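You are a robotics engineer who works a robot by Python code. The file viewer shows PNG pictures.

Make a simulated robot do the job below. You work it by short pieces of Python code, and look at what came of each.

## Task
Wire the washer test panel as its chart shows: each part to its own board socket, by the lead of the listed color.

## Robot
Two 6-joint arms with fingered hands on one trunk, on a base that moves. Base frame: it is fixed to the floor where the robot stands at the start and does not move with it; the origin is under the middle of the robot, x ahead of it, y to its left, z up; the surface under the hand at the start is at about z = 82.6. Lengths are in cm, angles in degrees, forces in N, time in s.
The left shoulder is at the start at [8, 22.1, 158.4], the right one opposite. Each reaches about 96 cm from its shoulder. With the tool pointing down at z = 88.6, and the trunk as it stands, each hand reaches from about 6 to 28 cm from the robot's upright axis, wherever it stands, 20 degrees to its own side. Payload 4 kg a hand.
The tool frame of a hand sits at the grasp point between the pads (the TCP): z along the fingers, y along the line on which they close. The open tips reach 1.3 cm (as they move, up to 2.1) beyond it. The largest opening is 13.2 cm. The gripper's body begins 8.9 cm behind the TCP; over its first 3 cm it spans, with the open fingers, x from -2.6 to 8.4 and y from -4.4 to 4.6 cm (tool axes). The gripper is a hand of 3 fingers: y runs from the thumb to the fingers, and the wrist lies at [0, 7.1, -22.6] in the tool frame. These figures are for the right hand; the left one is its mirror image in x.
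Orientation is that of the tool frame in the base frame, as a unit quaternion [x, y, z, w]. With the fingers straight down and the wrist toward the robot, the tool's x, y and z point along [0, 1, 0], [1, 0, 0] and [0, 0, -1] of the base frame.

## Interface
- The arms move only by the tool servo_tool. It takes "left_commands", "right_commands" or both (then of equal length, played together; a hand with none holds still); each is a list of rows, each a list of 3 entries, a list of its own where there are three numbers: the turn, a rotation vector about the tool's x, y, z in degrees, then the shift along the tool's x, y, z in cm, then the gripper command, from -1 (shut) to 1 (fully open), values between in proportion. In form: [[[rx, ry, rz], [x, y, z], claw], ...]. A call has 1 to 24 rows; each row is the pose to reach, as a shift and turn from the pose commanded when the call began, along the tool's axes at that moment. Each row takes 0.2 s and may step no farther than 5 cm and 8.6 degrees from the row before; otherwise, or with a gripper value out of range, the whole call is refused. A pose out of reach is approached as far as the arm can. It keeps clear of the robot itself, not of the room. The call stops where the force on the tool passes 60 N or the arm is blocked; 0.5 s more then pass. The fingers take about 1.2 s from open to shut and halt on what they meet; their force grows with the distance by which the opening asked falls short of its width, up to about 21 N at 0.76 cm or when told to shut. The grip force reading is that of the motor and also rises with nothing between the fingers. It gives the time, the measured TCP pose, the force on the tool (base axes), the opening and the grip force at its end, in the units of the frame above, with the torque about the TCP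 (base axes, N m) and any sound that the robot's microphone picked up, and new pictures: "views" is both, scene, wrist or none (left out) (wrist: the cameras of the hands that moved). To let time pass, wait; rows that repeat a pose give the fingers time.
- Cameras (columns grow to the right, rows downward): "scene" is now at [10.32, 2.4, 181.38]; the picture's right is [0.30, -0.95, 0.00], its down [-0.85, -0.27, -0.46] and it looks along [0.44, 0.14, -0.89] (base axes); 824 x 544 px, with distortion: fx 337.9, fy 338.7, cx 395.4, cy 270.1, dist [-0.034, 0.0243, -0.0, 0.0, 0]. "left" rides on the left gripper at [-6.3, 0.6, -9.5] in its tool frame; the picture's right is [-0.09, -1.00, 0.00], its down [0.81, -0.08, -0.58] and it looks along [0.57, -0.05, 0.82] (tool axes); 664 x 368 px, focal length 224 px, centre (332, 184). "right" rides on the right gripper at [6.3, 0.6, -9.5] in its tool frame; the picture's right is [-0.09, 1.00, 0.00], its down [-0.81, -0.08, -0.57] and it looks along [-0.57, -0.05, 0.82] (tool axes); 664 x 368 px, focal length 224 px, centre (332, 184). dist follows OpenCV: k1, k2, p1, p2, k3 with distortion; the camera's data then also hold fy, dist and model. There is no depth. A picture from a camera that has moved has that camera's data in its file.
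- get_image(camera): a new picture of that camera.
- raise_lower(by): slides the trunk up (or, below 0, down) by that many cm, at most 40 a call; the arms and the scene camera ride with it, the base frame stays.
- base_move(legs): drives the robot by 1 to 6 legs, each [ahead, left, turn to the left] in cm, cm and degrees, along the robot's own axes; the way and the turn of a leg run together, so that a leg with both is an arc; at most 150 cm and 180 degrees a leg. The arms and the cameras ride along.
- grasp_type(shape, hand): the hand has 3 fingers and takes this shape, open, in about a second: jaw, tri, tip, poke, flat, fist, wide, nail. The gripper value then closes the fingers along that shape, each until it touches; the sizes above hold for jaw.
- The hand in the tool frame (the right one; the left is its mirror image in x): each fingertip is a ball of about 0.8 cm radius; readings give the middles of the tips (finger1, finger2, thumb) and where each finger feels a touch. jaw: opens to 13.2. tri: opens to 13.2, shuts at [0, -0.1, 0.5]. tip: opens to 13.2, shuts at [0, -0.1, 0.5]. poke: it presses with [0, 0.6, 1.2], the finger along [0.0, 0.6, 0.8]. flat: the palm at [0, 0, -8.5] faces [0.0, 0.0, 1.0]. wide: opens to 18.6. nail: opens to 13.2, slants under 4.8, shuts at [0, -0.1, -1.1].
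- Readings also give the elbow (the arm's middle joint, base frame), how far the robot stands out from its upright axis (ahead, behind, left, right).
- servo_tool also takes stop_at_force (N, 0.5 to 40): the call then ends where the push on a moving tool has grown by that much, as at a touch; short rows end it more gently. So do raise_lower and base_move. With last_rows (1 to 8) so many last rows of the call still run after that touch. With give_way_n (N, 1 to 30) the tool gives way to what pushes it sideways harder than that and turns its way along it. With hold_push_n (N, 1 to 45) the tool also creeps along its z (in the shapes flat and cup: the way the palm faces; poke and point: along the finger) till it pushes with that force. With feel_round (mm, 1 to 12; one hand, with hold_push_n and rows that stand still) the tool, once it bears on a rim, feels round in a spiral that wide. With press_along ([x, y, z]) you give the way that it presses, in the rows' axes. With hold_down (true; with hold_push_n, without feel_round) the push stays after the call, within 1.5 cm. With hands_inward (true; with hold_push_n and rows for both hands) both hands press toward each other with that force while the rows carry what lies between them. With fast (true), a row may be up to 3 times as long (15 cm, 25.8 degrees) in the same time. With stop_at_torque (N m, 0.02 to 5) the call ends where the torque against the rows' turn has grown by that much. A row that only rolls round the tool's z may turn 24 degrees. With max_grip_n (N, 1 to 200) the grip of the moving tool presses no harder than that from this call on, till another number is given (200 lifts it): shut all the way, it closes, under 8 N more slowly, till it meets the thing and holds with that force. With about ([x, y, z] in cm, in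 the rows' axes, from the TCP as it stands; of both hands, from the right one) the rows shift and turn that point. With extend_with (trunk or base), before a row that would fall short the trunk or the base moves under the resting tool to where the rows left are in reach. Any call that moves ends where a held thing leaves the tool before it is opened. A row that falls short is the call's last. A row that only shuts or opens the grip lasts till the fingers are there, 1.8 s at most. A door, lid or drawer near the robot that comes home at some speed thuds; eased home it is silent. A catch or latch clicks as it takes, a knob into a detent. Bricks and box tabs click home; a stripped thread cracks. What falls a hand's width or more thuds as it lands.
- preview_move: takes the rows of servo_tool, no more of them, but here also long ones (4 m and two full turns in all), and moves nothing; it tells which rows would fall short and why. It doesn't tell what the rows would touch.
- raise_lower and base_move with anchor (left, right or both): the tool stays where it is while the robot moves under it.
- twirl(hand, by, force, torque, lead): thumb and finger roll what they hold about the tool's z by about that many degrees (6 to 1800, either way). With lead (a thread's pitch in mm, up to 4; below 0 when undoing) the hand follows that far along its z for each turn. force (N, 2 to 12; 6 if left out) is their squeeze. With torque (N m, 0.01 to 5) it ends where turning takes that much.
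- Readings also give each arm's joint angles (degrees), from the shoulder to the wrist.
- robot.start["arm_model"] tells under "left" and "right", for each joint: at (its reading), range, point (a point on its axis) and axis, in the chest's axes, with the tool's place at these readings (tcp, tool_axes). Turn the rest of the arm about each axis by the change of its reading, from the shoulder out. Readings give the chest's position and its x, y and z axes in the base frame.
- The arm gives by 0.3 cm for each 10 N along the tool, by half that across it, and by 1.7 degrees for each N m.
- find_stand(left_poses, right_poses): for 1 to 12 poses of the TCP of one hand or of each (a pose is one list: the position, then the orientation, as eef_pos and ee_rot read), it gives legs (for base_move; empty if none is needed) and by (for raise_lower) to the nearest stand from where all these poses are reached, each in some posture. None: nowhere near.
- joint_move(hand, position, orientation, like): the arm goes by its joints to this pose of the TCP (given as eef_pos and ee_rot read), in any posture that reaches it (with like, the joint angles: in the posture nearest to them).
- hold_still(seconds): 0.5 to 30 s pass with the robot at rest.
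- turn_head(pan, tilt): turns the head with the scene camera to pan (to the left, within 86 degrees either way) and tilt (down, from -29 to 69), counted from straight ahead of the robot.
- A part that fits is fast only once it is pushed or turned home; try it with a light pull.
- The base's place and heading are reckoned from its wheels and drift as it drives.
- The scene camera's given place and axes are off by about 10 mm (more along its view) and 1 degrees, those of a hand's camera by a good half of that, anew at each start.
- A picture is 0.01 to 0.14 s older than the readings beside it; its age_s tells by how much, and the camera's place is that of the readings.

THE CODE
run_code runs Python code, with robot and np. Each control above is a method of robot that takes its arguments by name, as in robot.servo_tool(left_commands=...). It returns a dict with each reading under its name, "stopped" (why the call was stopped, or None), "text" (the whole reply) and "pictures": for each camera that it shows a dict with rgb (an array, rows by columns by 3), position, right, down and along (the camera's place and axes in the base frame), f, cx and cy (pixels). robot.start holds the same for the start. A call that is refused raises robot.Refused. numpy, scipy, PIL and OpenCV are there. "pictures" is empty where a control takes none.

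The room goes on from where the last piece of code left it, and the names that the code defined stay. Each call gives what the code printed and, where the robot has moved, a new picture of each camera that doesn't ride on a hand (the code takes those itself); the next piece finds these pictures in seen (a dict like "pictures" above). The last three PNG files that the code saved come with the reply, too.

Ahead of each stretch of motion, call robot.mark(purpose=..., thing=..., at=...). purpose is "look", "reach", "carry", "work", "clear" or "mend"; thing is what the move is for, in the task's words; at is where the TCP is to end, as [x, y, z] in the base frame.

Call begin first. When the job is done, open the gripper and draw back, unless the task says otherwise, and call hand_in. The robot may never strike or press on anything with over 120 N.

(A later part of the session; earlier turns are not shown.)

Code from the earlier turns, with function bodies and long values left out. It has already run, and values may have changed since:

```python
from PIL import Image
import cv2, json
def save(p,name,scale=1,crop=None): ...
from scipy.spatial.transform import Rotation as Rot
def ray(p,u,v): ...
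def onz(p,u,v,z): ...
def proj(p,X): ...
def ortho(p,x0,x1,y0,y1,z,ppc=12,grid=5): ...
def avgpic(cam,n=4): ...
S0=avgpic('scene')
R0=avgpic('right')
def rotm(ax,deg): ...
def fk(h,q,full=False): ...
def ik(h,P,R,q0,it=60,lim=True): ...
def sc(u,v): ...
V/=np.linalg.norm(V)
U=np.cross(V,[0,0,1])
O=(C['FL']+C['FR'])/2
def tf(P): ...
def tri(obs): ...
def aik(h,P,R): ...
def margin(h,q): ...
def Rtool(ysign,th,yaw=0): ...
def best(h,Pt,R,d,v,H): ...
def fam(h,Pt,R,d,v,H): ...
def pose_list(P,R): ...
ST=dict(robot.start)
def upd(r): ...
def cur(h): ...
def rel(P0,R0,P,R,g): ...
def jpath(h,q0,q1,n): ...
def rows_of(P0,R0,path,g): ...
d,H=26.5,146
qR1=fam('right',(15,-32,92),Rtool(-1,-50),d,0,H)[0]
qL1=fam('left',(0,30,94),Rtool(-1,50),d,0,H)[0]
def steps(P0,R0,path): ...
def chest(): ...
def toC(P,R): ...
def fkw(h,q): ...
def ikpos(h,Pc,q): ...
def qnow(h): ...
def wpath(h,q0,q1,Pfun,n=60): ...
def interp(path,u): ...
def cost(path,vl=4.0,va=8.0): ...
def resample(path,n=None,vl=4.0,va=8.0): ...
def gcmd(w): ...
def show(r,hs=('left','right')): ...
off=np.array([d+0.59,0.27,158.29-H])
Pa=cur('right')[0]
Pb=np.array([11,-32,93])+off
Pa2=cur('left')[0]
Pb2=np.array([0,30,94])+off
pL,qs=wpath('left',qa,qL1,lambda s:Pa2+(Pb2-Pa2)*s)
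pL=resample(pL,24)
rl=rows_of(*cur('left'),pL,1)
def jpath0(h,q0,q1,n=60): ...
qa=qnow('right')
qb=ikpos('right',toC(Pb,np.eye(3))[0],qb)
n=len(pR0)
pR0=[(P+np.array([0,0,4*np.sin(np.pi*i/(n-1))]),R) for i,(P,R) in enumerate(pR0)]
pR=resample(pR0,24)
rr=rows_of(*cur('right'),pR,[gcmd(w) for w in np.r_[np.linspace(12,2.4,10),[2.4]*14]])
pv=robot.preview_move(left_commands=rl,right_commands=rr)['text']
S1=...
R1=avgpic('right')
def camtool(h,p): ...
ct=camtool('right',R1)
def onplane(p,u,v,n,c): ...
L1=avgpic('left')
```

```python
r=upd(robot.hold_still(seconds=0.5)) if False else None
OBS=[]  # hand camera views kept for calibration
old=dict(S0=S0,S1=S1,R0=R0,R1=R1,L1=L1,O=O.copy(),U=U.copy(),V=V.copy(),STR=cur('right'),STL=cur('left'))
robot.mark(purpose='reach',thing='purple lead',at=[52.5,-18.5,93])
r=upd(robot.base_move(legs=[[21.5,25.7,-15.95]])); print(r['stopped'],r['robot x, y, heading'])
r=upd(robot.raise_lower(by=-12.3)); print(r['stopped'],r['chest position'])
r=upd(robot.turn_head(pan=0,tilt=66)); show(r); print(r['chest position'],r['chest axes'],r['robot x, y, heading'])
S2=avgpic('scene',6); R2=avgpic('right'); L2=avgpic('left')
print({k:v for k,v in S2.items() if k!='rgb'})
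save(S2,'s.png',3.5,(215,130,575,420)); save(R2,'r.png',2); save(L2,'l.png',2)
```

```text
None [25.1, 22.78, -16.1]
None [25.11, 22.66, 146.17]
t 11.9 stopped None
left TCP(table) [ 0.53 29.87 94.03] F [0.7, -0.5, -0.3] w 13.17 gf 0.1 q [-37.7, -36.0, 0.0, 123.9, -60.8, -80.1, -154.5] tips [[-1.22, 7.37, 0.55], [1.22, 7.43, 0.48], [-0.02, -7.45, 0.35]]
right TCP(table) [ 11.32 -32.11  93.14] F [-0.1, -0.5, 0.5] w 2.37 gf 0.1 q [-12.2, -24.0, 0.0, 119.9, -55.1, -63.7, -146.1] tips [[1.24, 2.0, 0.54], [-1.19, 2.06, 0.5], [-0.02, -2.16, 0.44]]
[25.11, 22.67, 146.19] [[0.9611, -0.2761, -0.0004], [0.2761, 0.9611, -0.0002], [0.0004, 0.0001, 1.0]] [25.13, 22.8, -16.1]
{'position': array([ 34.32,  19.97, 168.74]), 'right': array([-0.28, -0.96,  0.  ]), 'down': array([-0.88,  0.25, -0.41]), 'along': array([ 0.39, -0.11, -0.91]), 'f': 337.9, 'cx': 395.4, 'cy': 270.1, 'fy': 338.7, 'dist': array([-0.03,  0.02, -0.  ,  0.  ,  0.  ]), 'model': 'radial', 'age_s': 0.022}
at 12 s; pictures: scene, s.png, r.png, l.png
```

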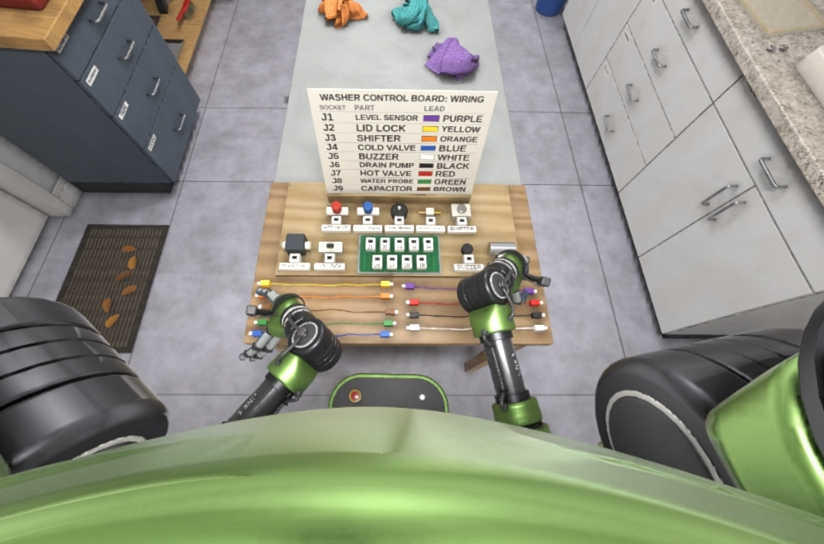

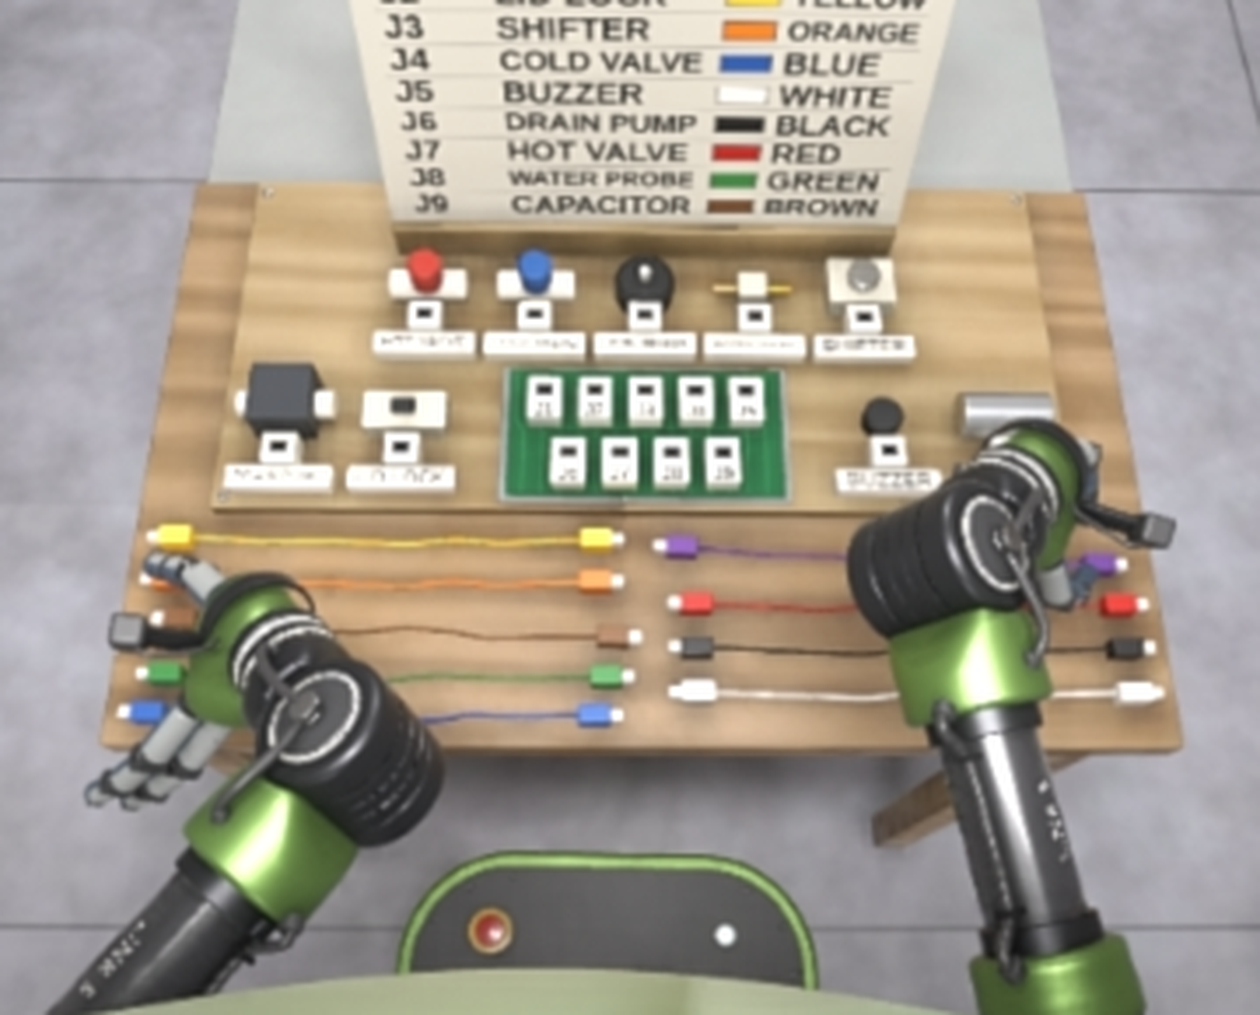

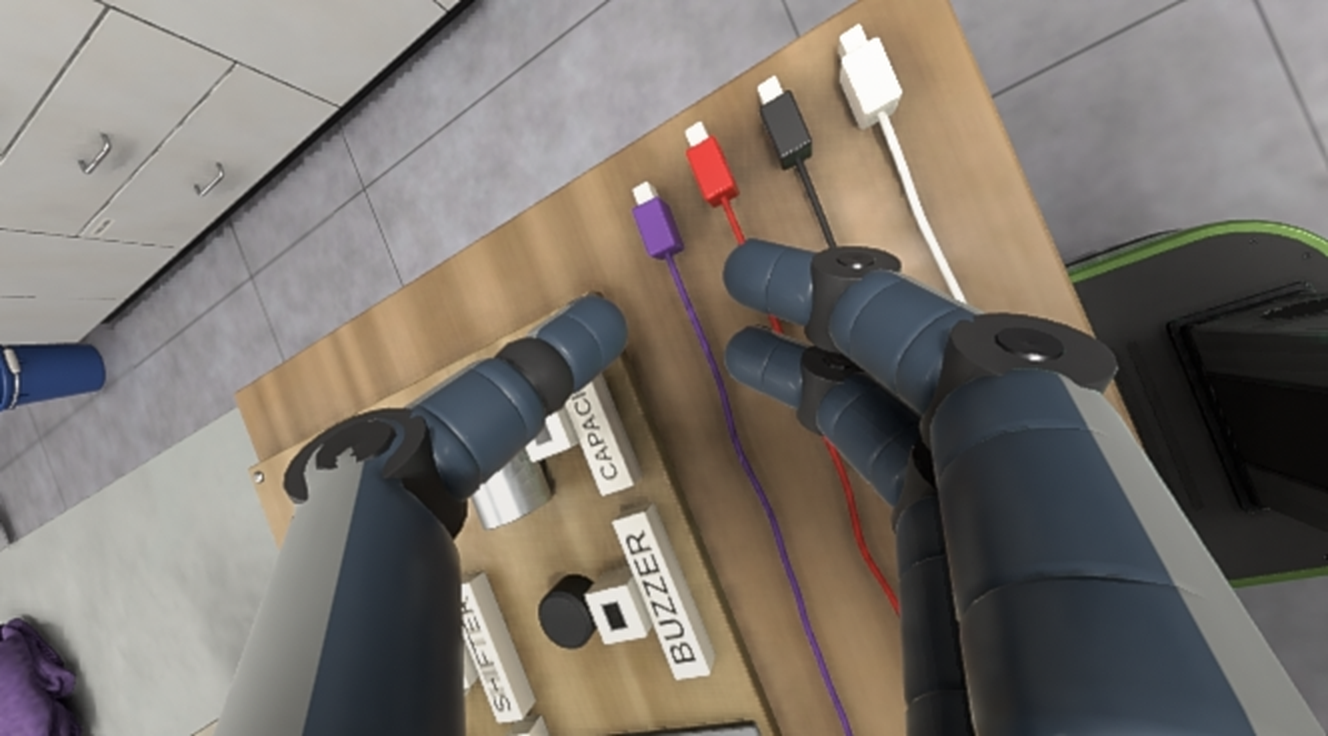

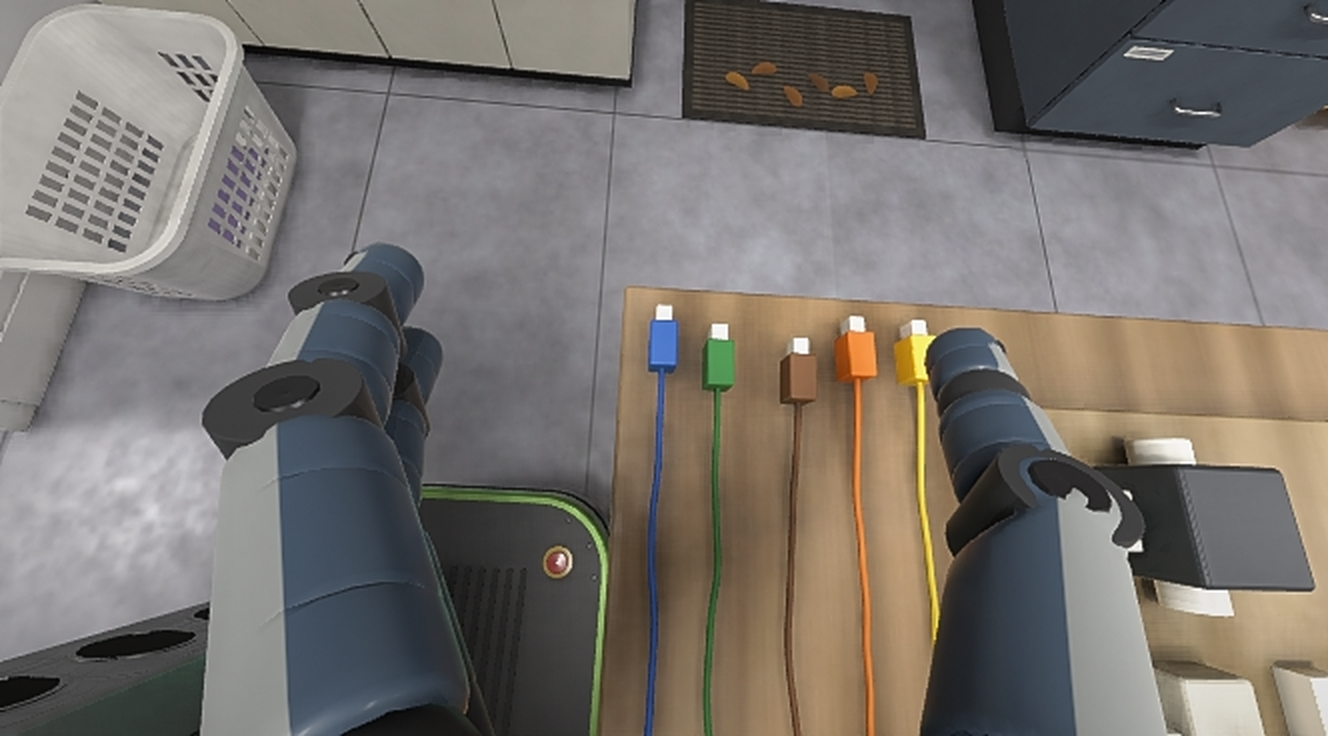

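```python
def zoom(p,crop,s,name,pts=None,lines=None):
    im=np.array(Image.fromarray(p['rgb']).crop(crop).resize((int((crop[2]-crop[0])*s),int((crop[3]-crop[1])*s)),Image.BICUBIC))
    f=lambda uv:(int(round(((uv[0]+0.5-crop[0])*s-0.5)*16)),int(round(((uv[1]+0.5-crop[1])*s-0.5)*16)))
    if pts is not None:
        for uv in pts: cv2.circle(im,f(uv),40,(255,0,255),-1,cv2.LINE_AA,4)
    if lines is not None:
        for a,b in lines: cv2.line(im,f(a),f(b),(0,255,255),1,cv2.LINE_AA,4)
    if name: Image.fromarray(im).save(name)
    return im
zoom(R2,(305,5,465,140),8,'a.png'); zoom(L2,(315,145,475,215),8,'b.png'); zoom(R2,(265,245,365,345),9,'c.png')
VR2=cur('right'); VL2=cur('left')
for h,p in(('right',R2),('left',L2)):
    ct=camtool(h,p); print(h,ct['position'],ct['along'].round(4).tolist(),ct['right'].round(4).tolist())
print(robot.get_image(camera='right')['text'])
```

```text
right [ 6.4   0.64 -9.44] [-0.5717, -0.0552, 0.8186] [-0.0934, 0.9956, 0.0019]
left [-6.39  0.65 -9.37] [0.5738, -0.0527, 0.8173] [-0.0932, -0.9956, 0.0013]
taken
at 12 s; pictures: a.png, b.png, c.png
```

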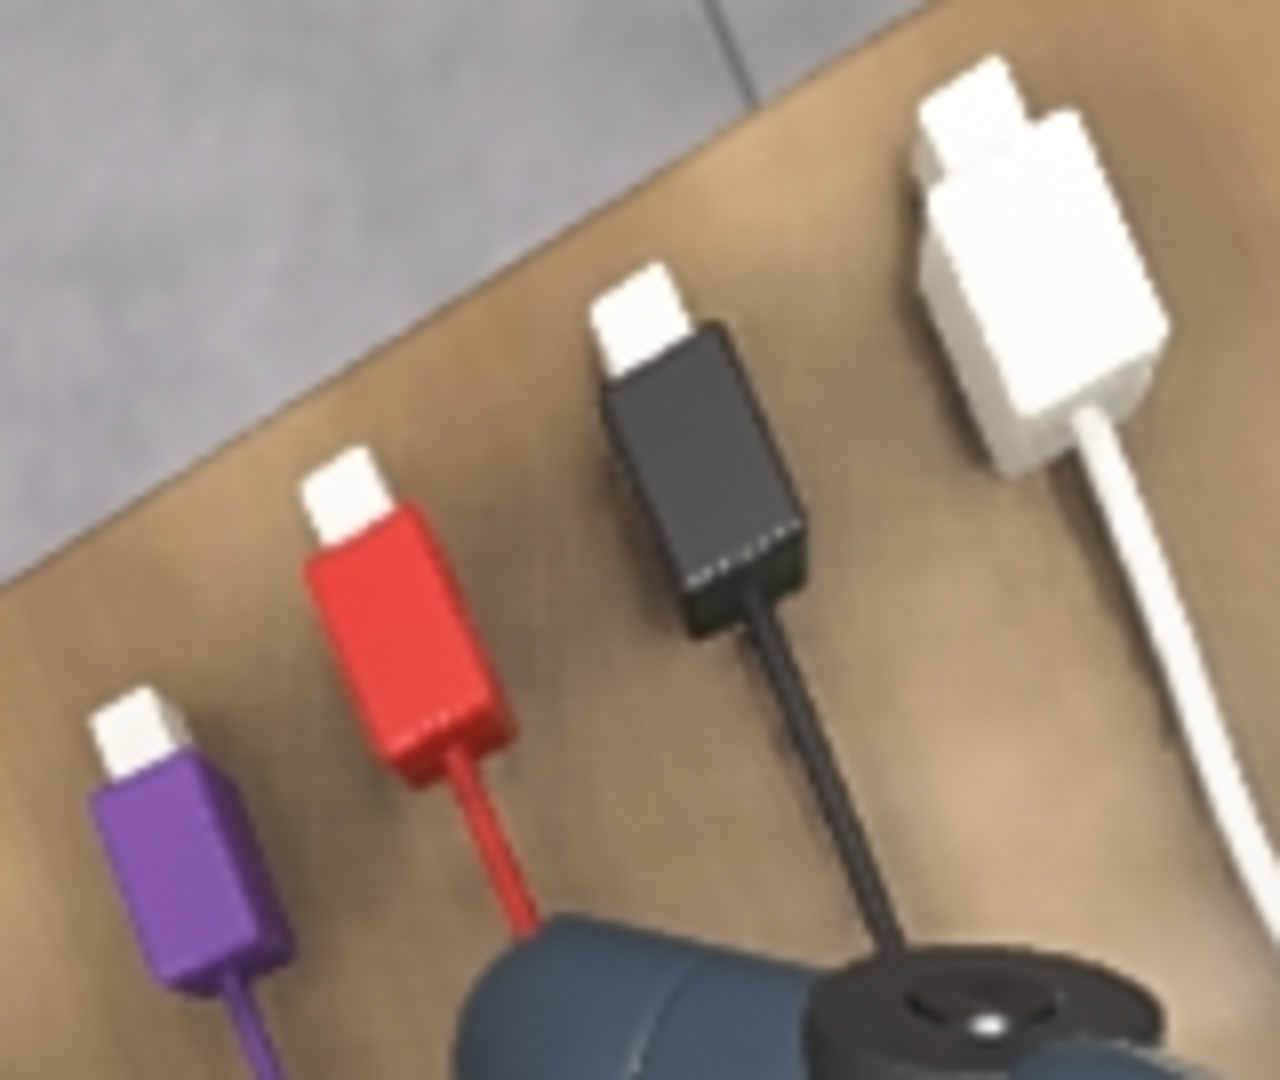

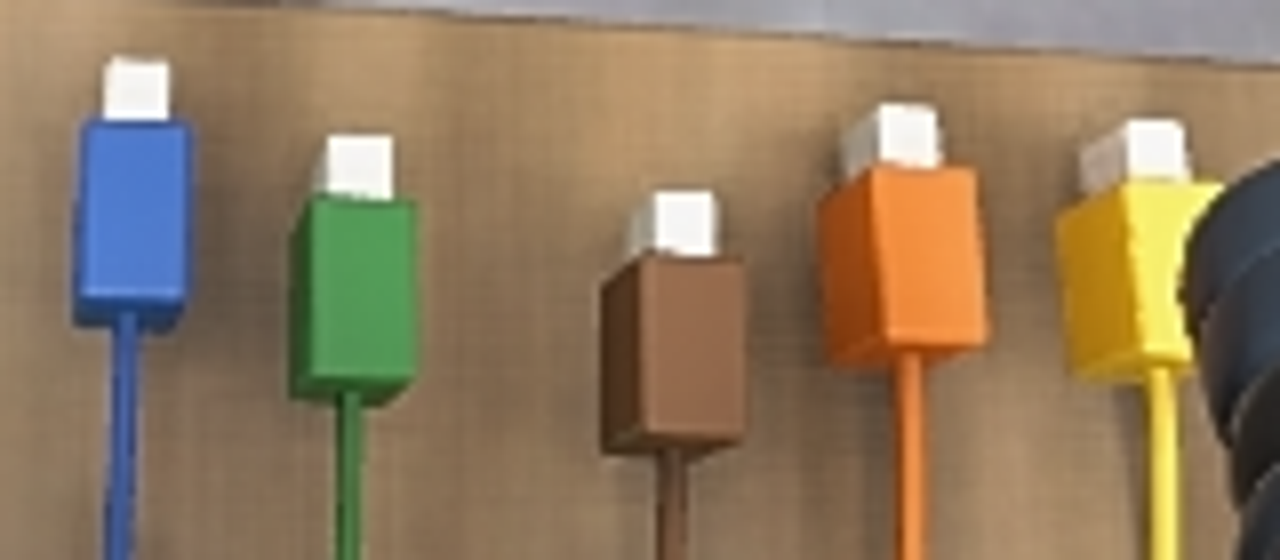

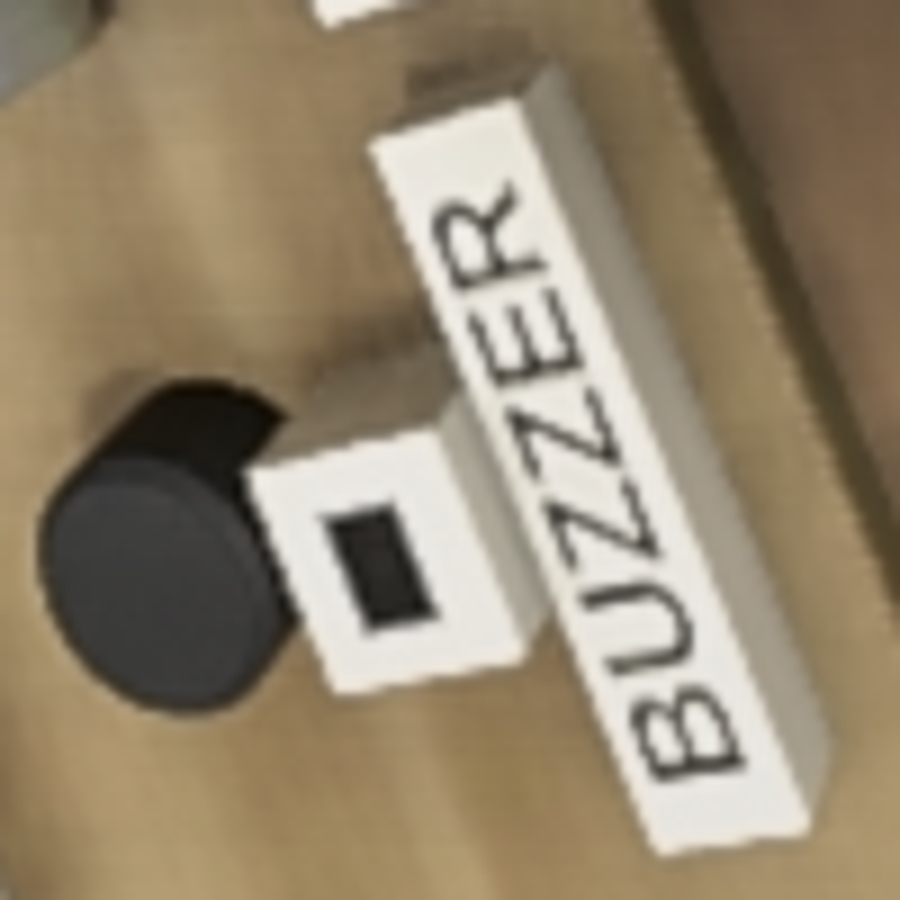

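```python
def zp(crop,s,u,v): return (crop[0]+(u+0.5)/s-0.5, crop[1]+(v+0.5)/s-0.5)
def height(p,b,t,z0=82.6):
    B=onz(p,*b,z0); d=ray(p,*t); o=p['position']; k=((B-o)[:2]@d[:2])/(d[:2]@d[:2]); return (o+k*d)[2]-z0
f=lambda u,v:zp((315,145),8,u,v)
print('brown',height(L2,f(603,288),f(645,258)),height(L2,f(603,451),f(645,438)))
print('orange',height(L2,f(818,203),f(874,169)),height(L2,f(830,364),f(888,338)))
print('yellow',height(L2,f(1058,217),f(1125,184)),height(L2,f(1074,377),f(1146,349)))
for nm,pts,z in[('brown top',[(645,258),(742,258),(742,440),(645,438)],84.3),('blue top',[(85,122),(188,122),(186,303),(80,300)],84.3),('blue nose',[(106,60),(168,60),(168,120),(106,120)],84.05)]:
    Q=np.array([tf(onz(L2,*f(*p),z)) for p in pts]); print(nm,Q,[round(np.linalg.norm(Q[i]-Q[(i+1)%4]),2) for i in range(4)])
print('nose h',height(L2,f(1082,147),f(1128,119),82.85))
f=lambda u,v:zp((305,5),8,u,v)
print('white',height(R2,f(1008,478),f(1018,415)),'black',height(R2,f(697,637),f(688,585)),'purple',height(R2,f(296,960),f(258,935)))
for nm,pts,z in[('black top',[(600,386),(719,320),(805,520),(688,585)],84.3),('black nose',[(588,304),(660,261),(693,335),(618,376)],84.05)]:
    Q=np.array([tf(onz(R2,*f(*p),z)) for p in pts]); print(nm,Q,[round(np.linalg.norm(Q[i]-Q[(i+1)%4]),2) for i in range(4)])
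f=lambda u,v:zp((265,245),9,u,v)
for z in(86,87):
  for nm,pts in[('sock',[(245,471),(438,428),(526,660),(336,696)]),('hole',[(322,516),(397,501),(441,622),(364,634)])]:
    Q=np.array([tf(onz(R2,*f(*p),z)) for p in pts]); print(z,nm,Q.mean(0),[round(np.linalg.norm(Q[i]-Q[(i+1)%4]),2) for i in range(4)])
print('sock h',height(R2,f(322,372),f(245,471),83.8))
```

```text
brown 1.5157574251193466 1.4007693291962084
orange 1.5306610540936276 1.5628396382072651
yellow 1.4807555725321606 1.5625919513577173
brown top [[ 7.28 33.54 84.3 ]
 [ 8.51 33.64 84.3 ]
 [ 8.44 31.34 84.3 ]
 [ 7.24 31.28 84.3 ]] [np.float64(1.24), np.float64(2.3), np.float64(1.2), np.float64(2.27)]
blue top [[ 0.26 34.72 84.3 ]
 [ 1.53 34.83 84.3 ]
 [ 1.63 32.52 84.3 ]
 [ 0.35 32.46 84.3 ]] [np.float64(1.27), np.float64(2.32), np.float64(1.27), np.float64(2.27)]
blue nose [[ 0.48 35.67 84.05]
 [ 1.26 35.74 84.05]
 [ 1.3  34.94 84.05]
 [ 0.53 34.87 84.05]] [np.float64(0.78), np.float64(0.81), np.float64(0.78), np.float64(0.8)]
nose h 1.045702961534971
white 1.503805887186445 black 1.657639770172949 purple 1.6414790262764143
black top [[  6.38 -40.67  84.3 ]
 [  5.12 -40.64  84.3 ]
 [  5.09 -38.44  84.3 ]
 [  6.32 -38.42  84.3 ]] [np.float64(1.25), np.float64(2.2), np.float64(1.23), np.float64(2.26)]
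black nose [[  6.17 -41.6   84.05]
 [  5.39 -41.6   84.05]
 [  5.37 -40.76  84.05]
 [  6.16 -40.78  84.05]] [np.float64(0.78), np.float64(0.84), np.float64(0.8), np.float64(0.82)]
86 sock [ 20.67 -22.28  86.  ] [np.float64(2.42), np.float64(2.52), np.float64(2.35), np.float64(2.55)]
86 hole [ 20.73 -22.24  86.  ] [np.float64(0.93), np.float64(1.33), np.float64(0.94), np.float64(1.31)]
87 sock [ 19.94 -22.8   87.  ] [np.float64(2.28), np.float64(2.38), np.float64(2.21), np.float64(2.41)]
87 hole [ 20.   -22.77  87.  ] [np.float64(0.88), np.float64(1.25), np.float64(0.89), np.float64(1.24)]
sock h 1.9449152609883953
at 12 s; pictures: none, as the robot has not moved
```

```python
a=zoom(R2,(255,105,435,215),5,None); b=zoom(R0,(440,95,540,205),5,None); c=zoom(R0,(150,135,230,245),5,None)
Image.fromarray(np.hstack([a,b,c])).save('a.png')
a=zoom(L2,(150,105,250,215),6,None); b=zoom(L2,(440,135,540,245),6,None)
Image.fromarray(np.hstack([a,b])).save('b.png')
Image.fromarray(np.hstack([zoom(S2,(240,245,330,300),8,None),zoom(S2,(365,245,435,300),8,None)])).save('c.png')
```

```text
at 12 s; pictures: a.png, b.png, c.png
```

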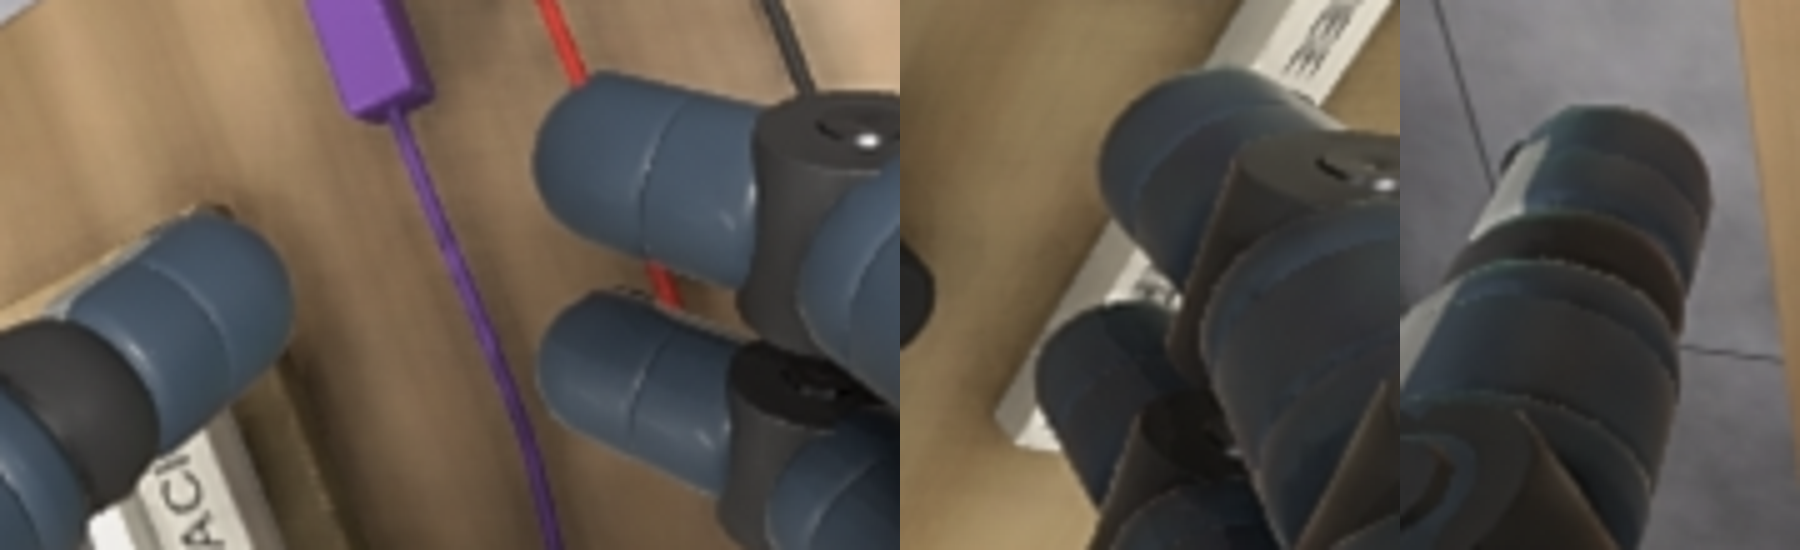

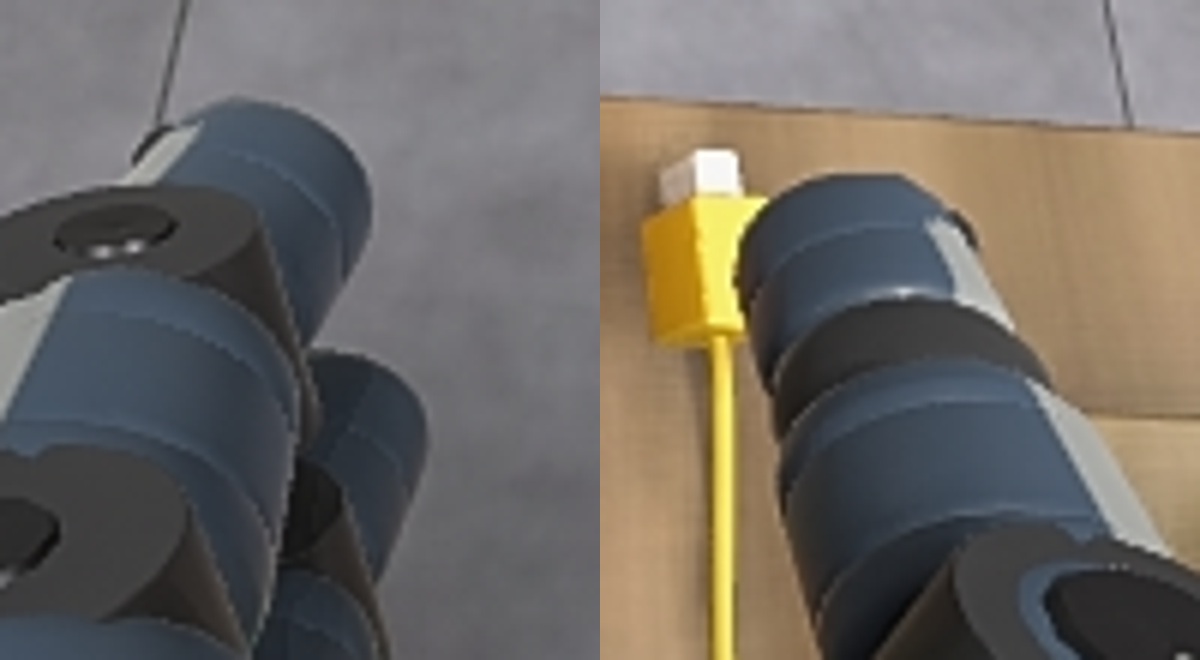

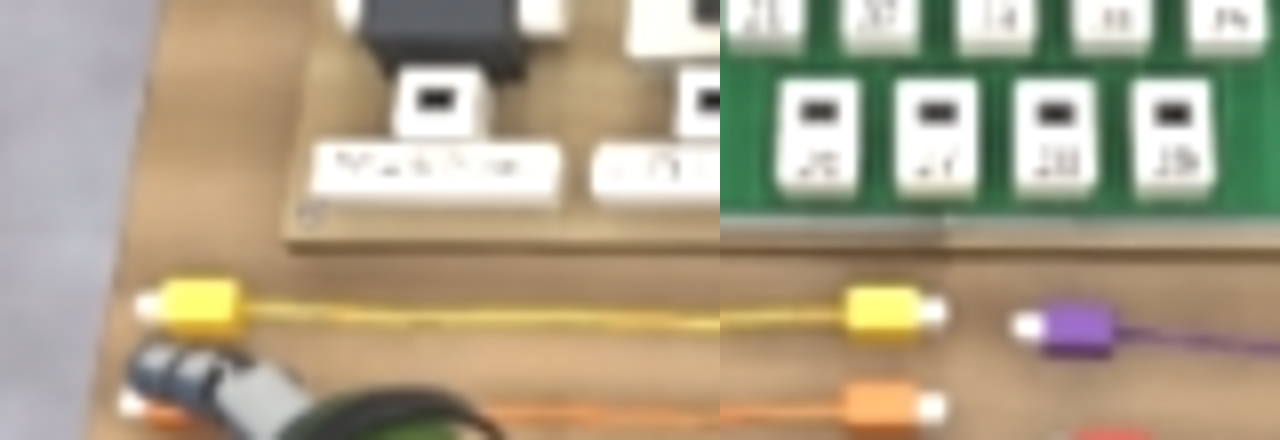

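```python
from scipy.optimize import least_squares
def Rc(p):
    M=np.stack([p['right'],p['down'],p['along']],1).astype(float); u,s,vt=np.linalg.svd(M); return u@vt
def withcal(p,c):
    q=dict(p); R=Rc(p); q['position']=np.array(p['position'])+R@c[:3]; R=R@Rot.from_rotvec(c[3:6],degrees=True).as_matrix()
    q['right'],q['down'],q['along']=R.T; return q
NOM={'right':dict(position=np.array([6.35,0.63,-9.5]),right=np.array([-0.0934,0.9956,0.0]),down=np.array([-0.8145,-0.076,-0.575]),along=np.array([-0.5727,-0.054,0.818]),f=223.5,cx=332.,cy=184.),
     'left':dict(position=np.array([-6.35,0.63,-9.5]),right=np.array([-0.0934,-0.9956,0.0]),down=np.array([0.8145,-0.076,-0.575]),along=np.array([0.5727,-0.054,0.818]),f=223.5,cx=332.,cy=184.)}
print(L2['f'],R2['f'])
TIP={'right':[],'left':[]}
def addtip(h,c,crop,s,pts,ox=0):
    for u,v in pts: TIP[h].append((np.array(c),zp(crop,s,u-ox,v)))
addtip('right',[1.22,2.03,0.52],(255,105),5,[(560,100),(540,130),(533,160),(540,192),(560,218),(590,238)])
addtip('right',[-1.2,2.05,0.5],(255,105),5,[(565,315),(545,342),(538,372),(545,400),(565,423)])
addtip('right',[0,-2.16,0.42],(255,105),5,[(260,232),(284,262),(294,297),(288,332),(268,360)])
addtip('right',[1.2,7.4,0.5],(440,95),5,[(1150,88),(1115,120),(1099,165),(1105,205)],900)
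addtip('right',[-1.2,7.4,0.5],(440,95),5,[(1070,315),(1045,342),(1035,375),(1042,405)],900)
addtip('right',[0,-7.5,0.4],(150,135),5,[(1650,112),(1690,140),(1711,185),(1710,220)],1400)
addtip('left',[-1.2,7.4,0.5],(150,105),6,[(290,108),(335,135),(365,175),(372,215)])
addtip('left',[1.2,7.4,0.5],(150,105),6,[(385,358),(415,390),(428,430)])
addtip('left',[0,-7.5,0.4],(440,135),6,[(800,182),(762,208),(738,250),(735,285)],600)
def tipres(h,c,r):
    q=withcal(NOM[h],c); return np.array([np.linalg.norm(np.cross(ray(q,*uv),C-q['position']))-r for C,uv in TIP[h]])
for h in TIP:
    s=least_squares(lambda x:np.r_[tipres(h,x[:6],x[6])/0.04,x[:3]/0.6,x[3:6]/0.6,(x[6]-0.8)/0.05],np.r_[np.zeros(6),0.8])
    print(h,s.x,tipres(h,s.x[:6],s.x[6]))
```

```text
223.5 223.5
right [-0.29  0.51  0.74 -0.44 -0.38 -0.54  0.87] [-0.05 -0.    0.04  0.04  0.01 -0.   -0.02  0.01  0.04  0.02 -0.03  0.03  0.02  0.02  0.   -0.03 -0.04 -0.01  0.    0.02  0.04  0.02 -0.01 -0.06  0.01 -0.01
 -0.02  0.02]
left [-0.34  0.21 -0.09 -0.45 -0.67  0.57  0.78] [-0.05 -0.04 -0.01  0.01  0.07  0.02 -0.02  0.02 -0.01 -0.02  0.01]
at 12 s; pictures: none, as the robot has not moved
```

```python
from scipy.ndimage import map_coordinates, label as cclabel, binary_dilation, gaussian_filter
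CAL={'right':np.array([-0.29,0.51,0.74,-0.44,-0.38,-0.54]),'left':np.array([-0.34,0.21,-0.09,-0.45,-0.67,0.57]),'scene':np.zeros(6)}
def centroid(p,uv,rad):
    g=p['rgb'].astype(float).mean(2); u0,v0=int(round(uv[0])),int(round(uv[1]))
    if u0-rad<0 or v0-rad<0 or u0+rad>=g.shape[1] or v0+rad>=g.shape[0]: return None
    w=g[v0-rad:v0+rad+1,u0-rad:u0+rad+1]; hi=np.percentile(w,85)
    lab,n=cclabel(w<hi*0.55)
    best=None
    for k in range(1,n+1):
        m=lab==k
        if m[0].any() or m[-1].any() or m[:,0].any() or m[:,-1].any(): continue
        yy,xx=np.nonzero(m); sc_=np.hypot(xx.mean()-rad,yy.mean()-rad)-0.5*np.sqrt(m.sum())
        if best is None or sc_<best[0]: best=(sc_,m)
    if best is None: return None
    m=binary_dilation(best[1],np.ones((3,3))); lo=np.percentile(w[best[1]],30); ring=binary_dilation(m)&~m; hi=np.percentile(w[ring],70)
    wt=np.clip((hi-w)/(hi-lo),0,1)*m; yy,xx=np.mgrid[:w.shape[0],:w.shape[1]]
    return np.array([u0-rad+(wt*xx).sum()/wt.sum(),v0-rad+(wt*yy).sum()/wt.sum()])
s2=lambda u,v:zp((215,130),3.5,u,v)
h2={'pump':(278,446),'lid':(401,446),'hot':(424,313),'cold':(535,313),'level':(645,314),'probe':(755,316),'shifter':(864,317),'buzzer':(888,450),'J1':(544,389),'J2':(595,389),'J3':(645,389),'J4':(696,390),'J5':(746,390),'J6':(568,452),'J7':(620,452),'J8':(672,453),'J9':(723,453)}
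h1={'pump':(290,482),'lid':(379,530),'hot':(463,445),'cold':(548,491),'level':(637,538),'probe':(729,586),'shifter':(823,636),'buzzer':(771,749),'cap':(877,808),'J1':(516,551),'J2':(556,572),'J3':(597,593),'J4':(638,616),'J5':(680,639),'J6':(504,604),'J7':(543,628),'J8':(584,651),'J9':(626,675)}
VIEWS={'S1':('scene',1,S1),'S2':('scene',2,S2),'R0':('right',1,R0),'R1':('right',1,R1),'R2':('right',2,R2),'L1':('left',1,L1),'L2':('left',2,L2)}
OB=[]
def addh(vn,nm,uv,rad):
    c=centroid(VIEWS[vn][2],uv,rad)
    if c is None or np.linalg.norm(c-uv)>2.5: print('miss',vn,nm,uv,c); return
    OB.append((vn,nm,c))
for k,v in h2.items(): addh('S2',k,np.array(s2(*v)),5)
for k,v in h1.items(): addh('S1',k,np.array(sc(*v)),4)
hf=lambda u,v:np.array([u/2-0.25,v/2-0.25])
for vn,k,v in [('R0','buzzer',(812,310)),('R0','cap',(762,431)),('R0','J5',(1019,104)),('R0','probe',(1145,159)),('R1','cap',(531,564)),('R1','buzzer',(548,669)),('R2','buzzer',(614,616)),('L1','pump',(1283,411)),('L1','lid',(1291,528))]: addh(vn,k,hf(*v),14)
print(len(OB))
ims=[]
for vn,c in [('R0',(230,233)),('R1',(398,203)),('R2',(119,197)),('R2',(129,238)),('L2',(313,144)),('L1',(499,114)),('R1',(285,250)),('R0',(349,224)),('L1',(605,176))]:
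    ims.append(zoom(VIEWS[vn][2],(c[0]-14,c[1]-14,c[0]+14,c[1]+14),10,None))
ims+= [ims[0]*0]
Image.fromarray(np.vstack([np.hstack(ims[:5]),np.hstack(ims[5:10])])).save('a.png')
```

```text
44
at 12 s; pictures: a.png
```

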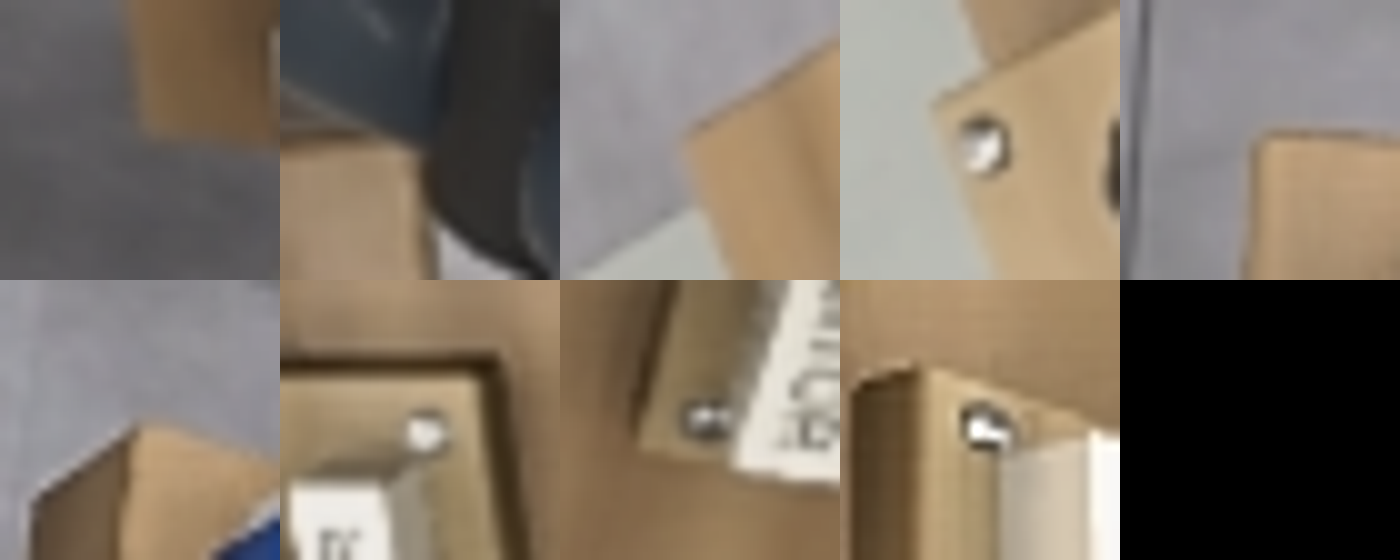

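```python
for vn,nm,org,uv in [('R0','tFR',(216,219),(142,136)),('R1','tFR',(384,189),(135,147)),('R2','tBR',(105,183),(123,143)),('R2','pBR',(115,224),(90,107)),('L2','tFL',(299,130),(135,132)),('L1','tFL',(485,100),(140,142)),('R1','pFR',(271,236),(200,95)),('R0','pFR',(335,210),(76,168)),('L1','pFL',(591,162),(85,88))]:
    OB.append((vn,nm,np.array(zp(org,10,*uv))))
DIM=dict(L=2.25,T=1.24,H=1.6,nl=0.9,nt=0.8,nh=1.2)
def plug_boxes(D=None):
    D=D or DIM   # plug frame: x along the nose, y thin, z tall; origin at the body's middle
    return [(np.zeros(3),np.array([D['L'],D['T'],D['H']])/2),(np.array([D['L']/2+D['nl']/2,0,0]),np.array([D['nl'],D['nt'],D['nh']])/2)]
def hits_box(o,X,c,hs):
    d=X-o; d=np.where(np.abs(d)<1e-9,1e-9,d); t1=(c-hs+0.01-o)/d; t2=(c+hs-0.01-o)/d
    tn=np.minimum(t1,t2).max(-1); tf_=np.maximum(t1,t2).min(-1); return (tn<tf_)&(tn<0.999)&(tf_>0)
def seg_ray_dist(o,X,A,B):
    best=np.full(len(X),9.)
    d=X-o; n=np.linalg.norm(d,axis=1); d=d/n[:,None]
    for s in np.linspace(0,1,7):
        c=A+(B-A)*s-o; t=np.clip(d@c,0,n); best=np.minimum(best,np.linalg.norm(d*t[:,None]-c,axis=1))
    return best
def edge_samples(p,C,R,boxes,occ=(),step=0.15,sil_only=False):
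    o=R.T@(np.array(p['position'])-C); out=[]
    for bi,(c,hs) in enumerate(boxes):
        for ax in range(3):
            a1,a2=[a for a in range(3) if a!=ax]
            for s1 in(-1,1):
                for s2 in(-1,1):
                    v1=s1*(o[a1]-c[a1])>hs[a1]; v2=s2*(o[a2]-c[a2])>hs[a2]
                    if not(v1 or v2): continue
                    if v1 and v2 and (sil_only or bi==1): continue
                    if bi==1 and ax!=0 and s1==-1: continue
                    n=max(2,int(2*hs[ax]/step))
                    for t in np.linspace(-1,1,n+2)[1:-1]*0.9:
                        u=np.zeros(3); u[ax]=t; u[a1]=s1; u[a2]=s2; out.append((bi,ax,u,0.5 if(v1 and v2) else 1.0))
    X=np.array([boxes[b][0]+boxes[b][1]*u for b,ax,u,w in out]); ok=np.ones(len(X),bool)
    for c,hs in boxes: ok&=~hits_box(o,X,c,hs)
    Xw=C+X@R.T
    for A,B,r in occ: ok&=seg_ray_dist(np.array(p['position']),Xw,A,B)>r
    return [s for s,k in zip(out,ok) if k]
def find_edges(img,uv,nrm,w):
    ts=np.arange(-w-1,w+1.01,0.25); tg=np.stack([-nrm[:,1],nrm[:,0]],1)
    prof=0
    for k in(-0.7,0,0.7):
        Q=uv[:,None]+nrm[:,None]*ts[None,:,None]+k*tg[:,None]
        prof=prof+np.stack([map_coordinates(img[...,c],[Q[...,1],Q[...,0]],order=1,mode='nearest') for c in range(3)],-1)/3
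    g=np.linalg.norm(prof[:,8:]-prof[:,:-8],axis=-1)*0.5+np.linalg.norm(prof[:,6:-2]-prof[:,2:-6],axis=-1); t=ts[4:-4]
    i=np.argmax(g*np.exp(-0.5*(t/(w*1.0))**2),1); off=[];st=[]
    for k,j in enumerate(i):
        while j+1<len(t) and g[k,j+1]>g[k,j]: j+=1
        while j>0 and g[k,j-1]>g[k,j]: j-=1
        a,b=max(0,j-3),min(len(t),j+4); ww=np.maximum(g[k,a:b]-0.6*g[k,j],0)+1e-9
        off.append((ww*t[a:b]).sum()/ww.sum()); st.append(g[k,j]*(0<j<len(t)-1))
    return np.array(off),np.array(st)
def edge_fit(views,model,x0,prior,ws=(4,3,2,1.5,1.5),thr=18):
    """views: list of (picture, occluders); model(x,i)->(C,R,boxes)"""
    x=np.array(x0,float); imgs=[p['rgb'].astype(float) for p,_ in views]
    for w in ws:
        data=[]
        for i,((p,occ),img) in enumerate(zip(views,imgs)):
            C,R,boxes=model(x,i); S=edge_samples(p,C,R,boxes,occ)
            if not S: continue
            bi=np.array([s[0] for s in S]); uu=np.array([s[2] for s in S]); ax=np.eye(3)[[s[1] for s in S]]
            def pts(C,R,boxes,bi=bi,uu=uu): return C+(np.array([b[0] for b in boxes])[bi]+np.array([b[1] for b in boxes])[bi]*uu)@R.T
            X=pts(C,R,boxes); uv=proj(p,X); tg=proj(p,X+0.01*ax@R.T)-uv; tg/=np.linalg.norm(tg,axis=1)[:,None]; nr=np.stack([-tg[:,1],tg[:,0]],1)
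            off,st=find_edges(img,uv,nr,w)
            ins=(uv[:,0]>3)&(uv[:,1]>3)&(uv[:,0]<img.shape[1]-4)&(uv[:,1]<img.shape[0]-4)
            wt=np.array([s[3] for s in S])*np.clip((st-thr)/thr,0,1)*ins
            data.append((i,p,pts,uv+nr*off[:,None],nr,wt))
        def res(x): return np.concatenate([(((proj(p,pts(*model(x,i)))-e)*nr).sum(1))*wt/0.35 for i,p,pts,e,nr,wt in data]+[(x-x0)/prior])
        s=least_squares(res,x,loss='soft_l1' if w>2 else 'cauchy',f_scale=1.0); x=s.x
    r=s.fun[:-len(x)]; nz=np.abs(r)>0
    return x,dict(med=np.median(np.abs(r[nz]))*0.35,n=int(nz.sum()),sd=np.sqrt(np.diag(np.linalg.inv(s.jac.T@s.jac))))
def wire(p,C,R,boxes):
    L=[];o=R.T@(np.array(p['position'])-C)
    for c,hs in boxes:
        for ax in range(3):
            a1,a2=[a for a in range(3) if a!=ax]
            for s1 in(-1,1):
                for s2 in(-1,1):
                    if not(s1*(o[a1]-c[a1])>hs[a1] or s2*(o[a2]-c[a2])>hs[a2]): continue
                    u=np.zeros(3);u[a1]=s1;u[a2]=s2;e=np.eye(3)[ax]
                    L.append(tuple(proj(p,[C+R@(c+hs*(u-e)),C+R@(c+hs*(u+e))])))
    return L
def around(p,C,half,s,lines=None,pts=None):
    u,v=proj(p,C)[0].round().astype(int); return zoom(p,(u-half,v-half,u+half,v+half),s,None,pts,lines)
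ZT=82.6
def lying(x): return np.array([x[0],x[1],ZT+DIM['H']/2]),rotm([0,0,1],x[2])
def fit_lying(p,uv,yaw,occ=(),ws=(4,3,2,1.5,1.5)):
    X=onz(p,*uv,ZT+0.8); x,info=edge_fit([(p,occ)],lambda x,i:(*lying(x),plug_boxes()),[X[0],X[1],yaw],np.array([0.5,0.5,8]),ws); return x,info
guess={'R0':dict(whiteR=(500,450),blackR=(545,453),redR=(588,460),purpleR=(630,456)),'R1':dict(whiteR=(744,463),blackR=(702,463),redR=(661,465),purpleR=(626,478)),'R2':dict(whiteR=(870,85),blackR=(786,129),redR=(713,171),purpleR=(658,228)),
 'L1':dict(blueL=(1026,263),greenL=(1057,279),brownL=(1098,301),orangeL=(1134,298),yellowL=(1171,307)),'L2':dict(blueL=(663,346),greenL=(719,365),brownL=(798,378),orangeL=(856,357))}
tiles=[]; PO=[]
for vn,gs in guess.items():
    h,stn,p0=VIEWS[vn]; p=withcal(p0,CAL[h])
    for k,uv in gs.items():
        x,info=fit_lying(p,hf(*uv),-16+(90 if k[-1]=='L' else -90)); C,R=lying(x)
        PO.append((vn,k,proj(p,C)[0])); print(vn,k,tf(C),round(x[2]+16,1),round(info['med'],2),info['n'])
        tiles.append(around(p,C,25,4,wire(p,C,R,plug_boxes())))
Image.fromarray(np.vstack([np.hstack(tiles[i:i+7]) for i in(0,7,14)])).save('a.png')
```

```text
R0 whiteR [  3.37 -38.57  83.4 ] -86.7 0.26 115
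R0 blackR [  6.75 -38.48  83.4 ] -88.4 0.15 108
R0 redR [ 10.09 -38.4   83.4 ] -88.7 0.11 113
R0 purpleR [ 13.31 -37.26  83.4 ] -90.7 0.16 111
R1 whiteR [  3.37 -39.16  83.4 ] -90.7 0.36 116
R1 blackR [  6.69 -39.14  83.4 ] -89.4 0.24 94
R1 redR [ 10.04 -39.11  83.4 ] -89.8 0.17 103
R1 purpleR [ 13.24 -38.    83.4 ] -89.3 0.28 106
R2 whiteR [  3.46 -38.98  83.4 ] -90.0 0.2 88
R2 blackR [  6.72 -38.96  83.4 ] -89.1 0.28 105
R2 redR [ 10.07 -38.9   83.4 ] -88.8 0.21 115
R2 purpleR [ 13.22 -37.78  83.4 ] -90.1 0.22 113
L1 blueL [-0.6  33.07 83.4 ] 91.4 0.16 118
L1 greenL [ 2.22 32.26 83.4 ] 92.3 0.15 119
L1 brownL [ 6.3  31.79 83.4 ] 89.5 0.12 121
L1 orangeL [ 9.33 33.19 83.4 ] 91.2 0.15 121
L1 yellowL [12.61 33.23 83.4 ] 91.7 0.2 121
L2 blueL [ 0.38 33.25 83.4 ] 91.5 0.23 119
L2 greenL [ 3.21 32.46 83.4 ] 89.4 0.27 116
L2 brownL [ 7.27 32.   83.4 ] 89.2 0.15 117
L2 orangeL [10.3  33.39 83.4 ] 89.4 0.19 118
at 12 s; pictures: a.png
```

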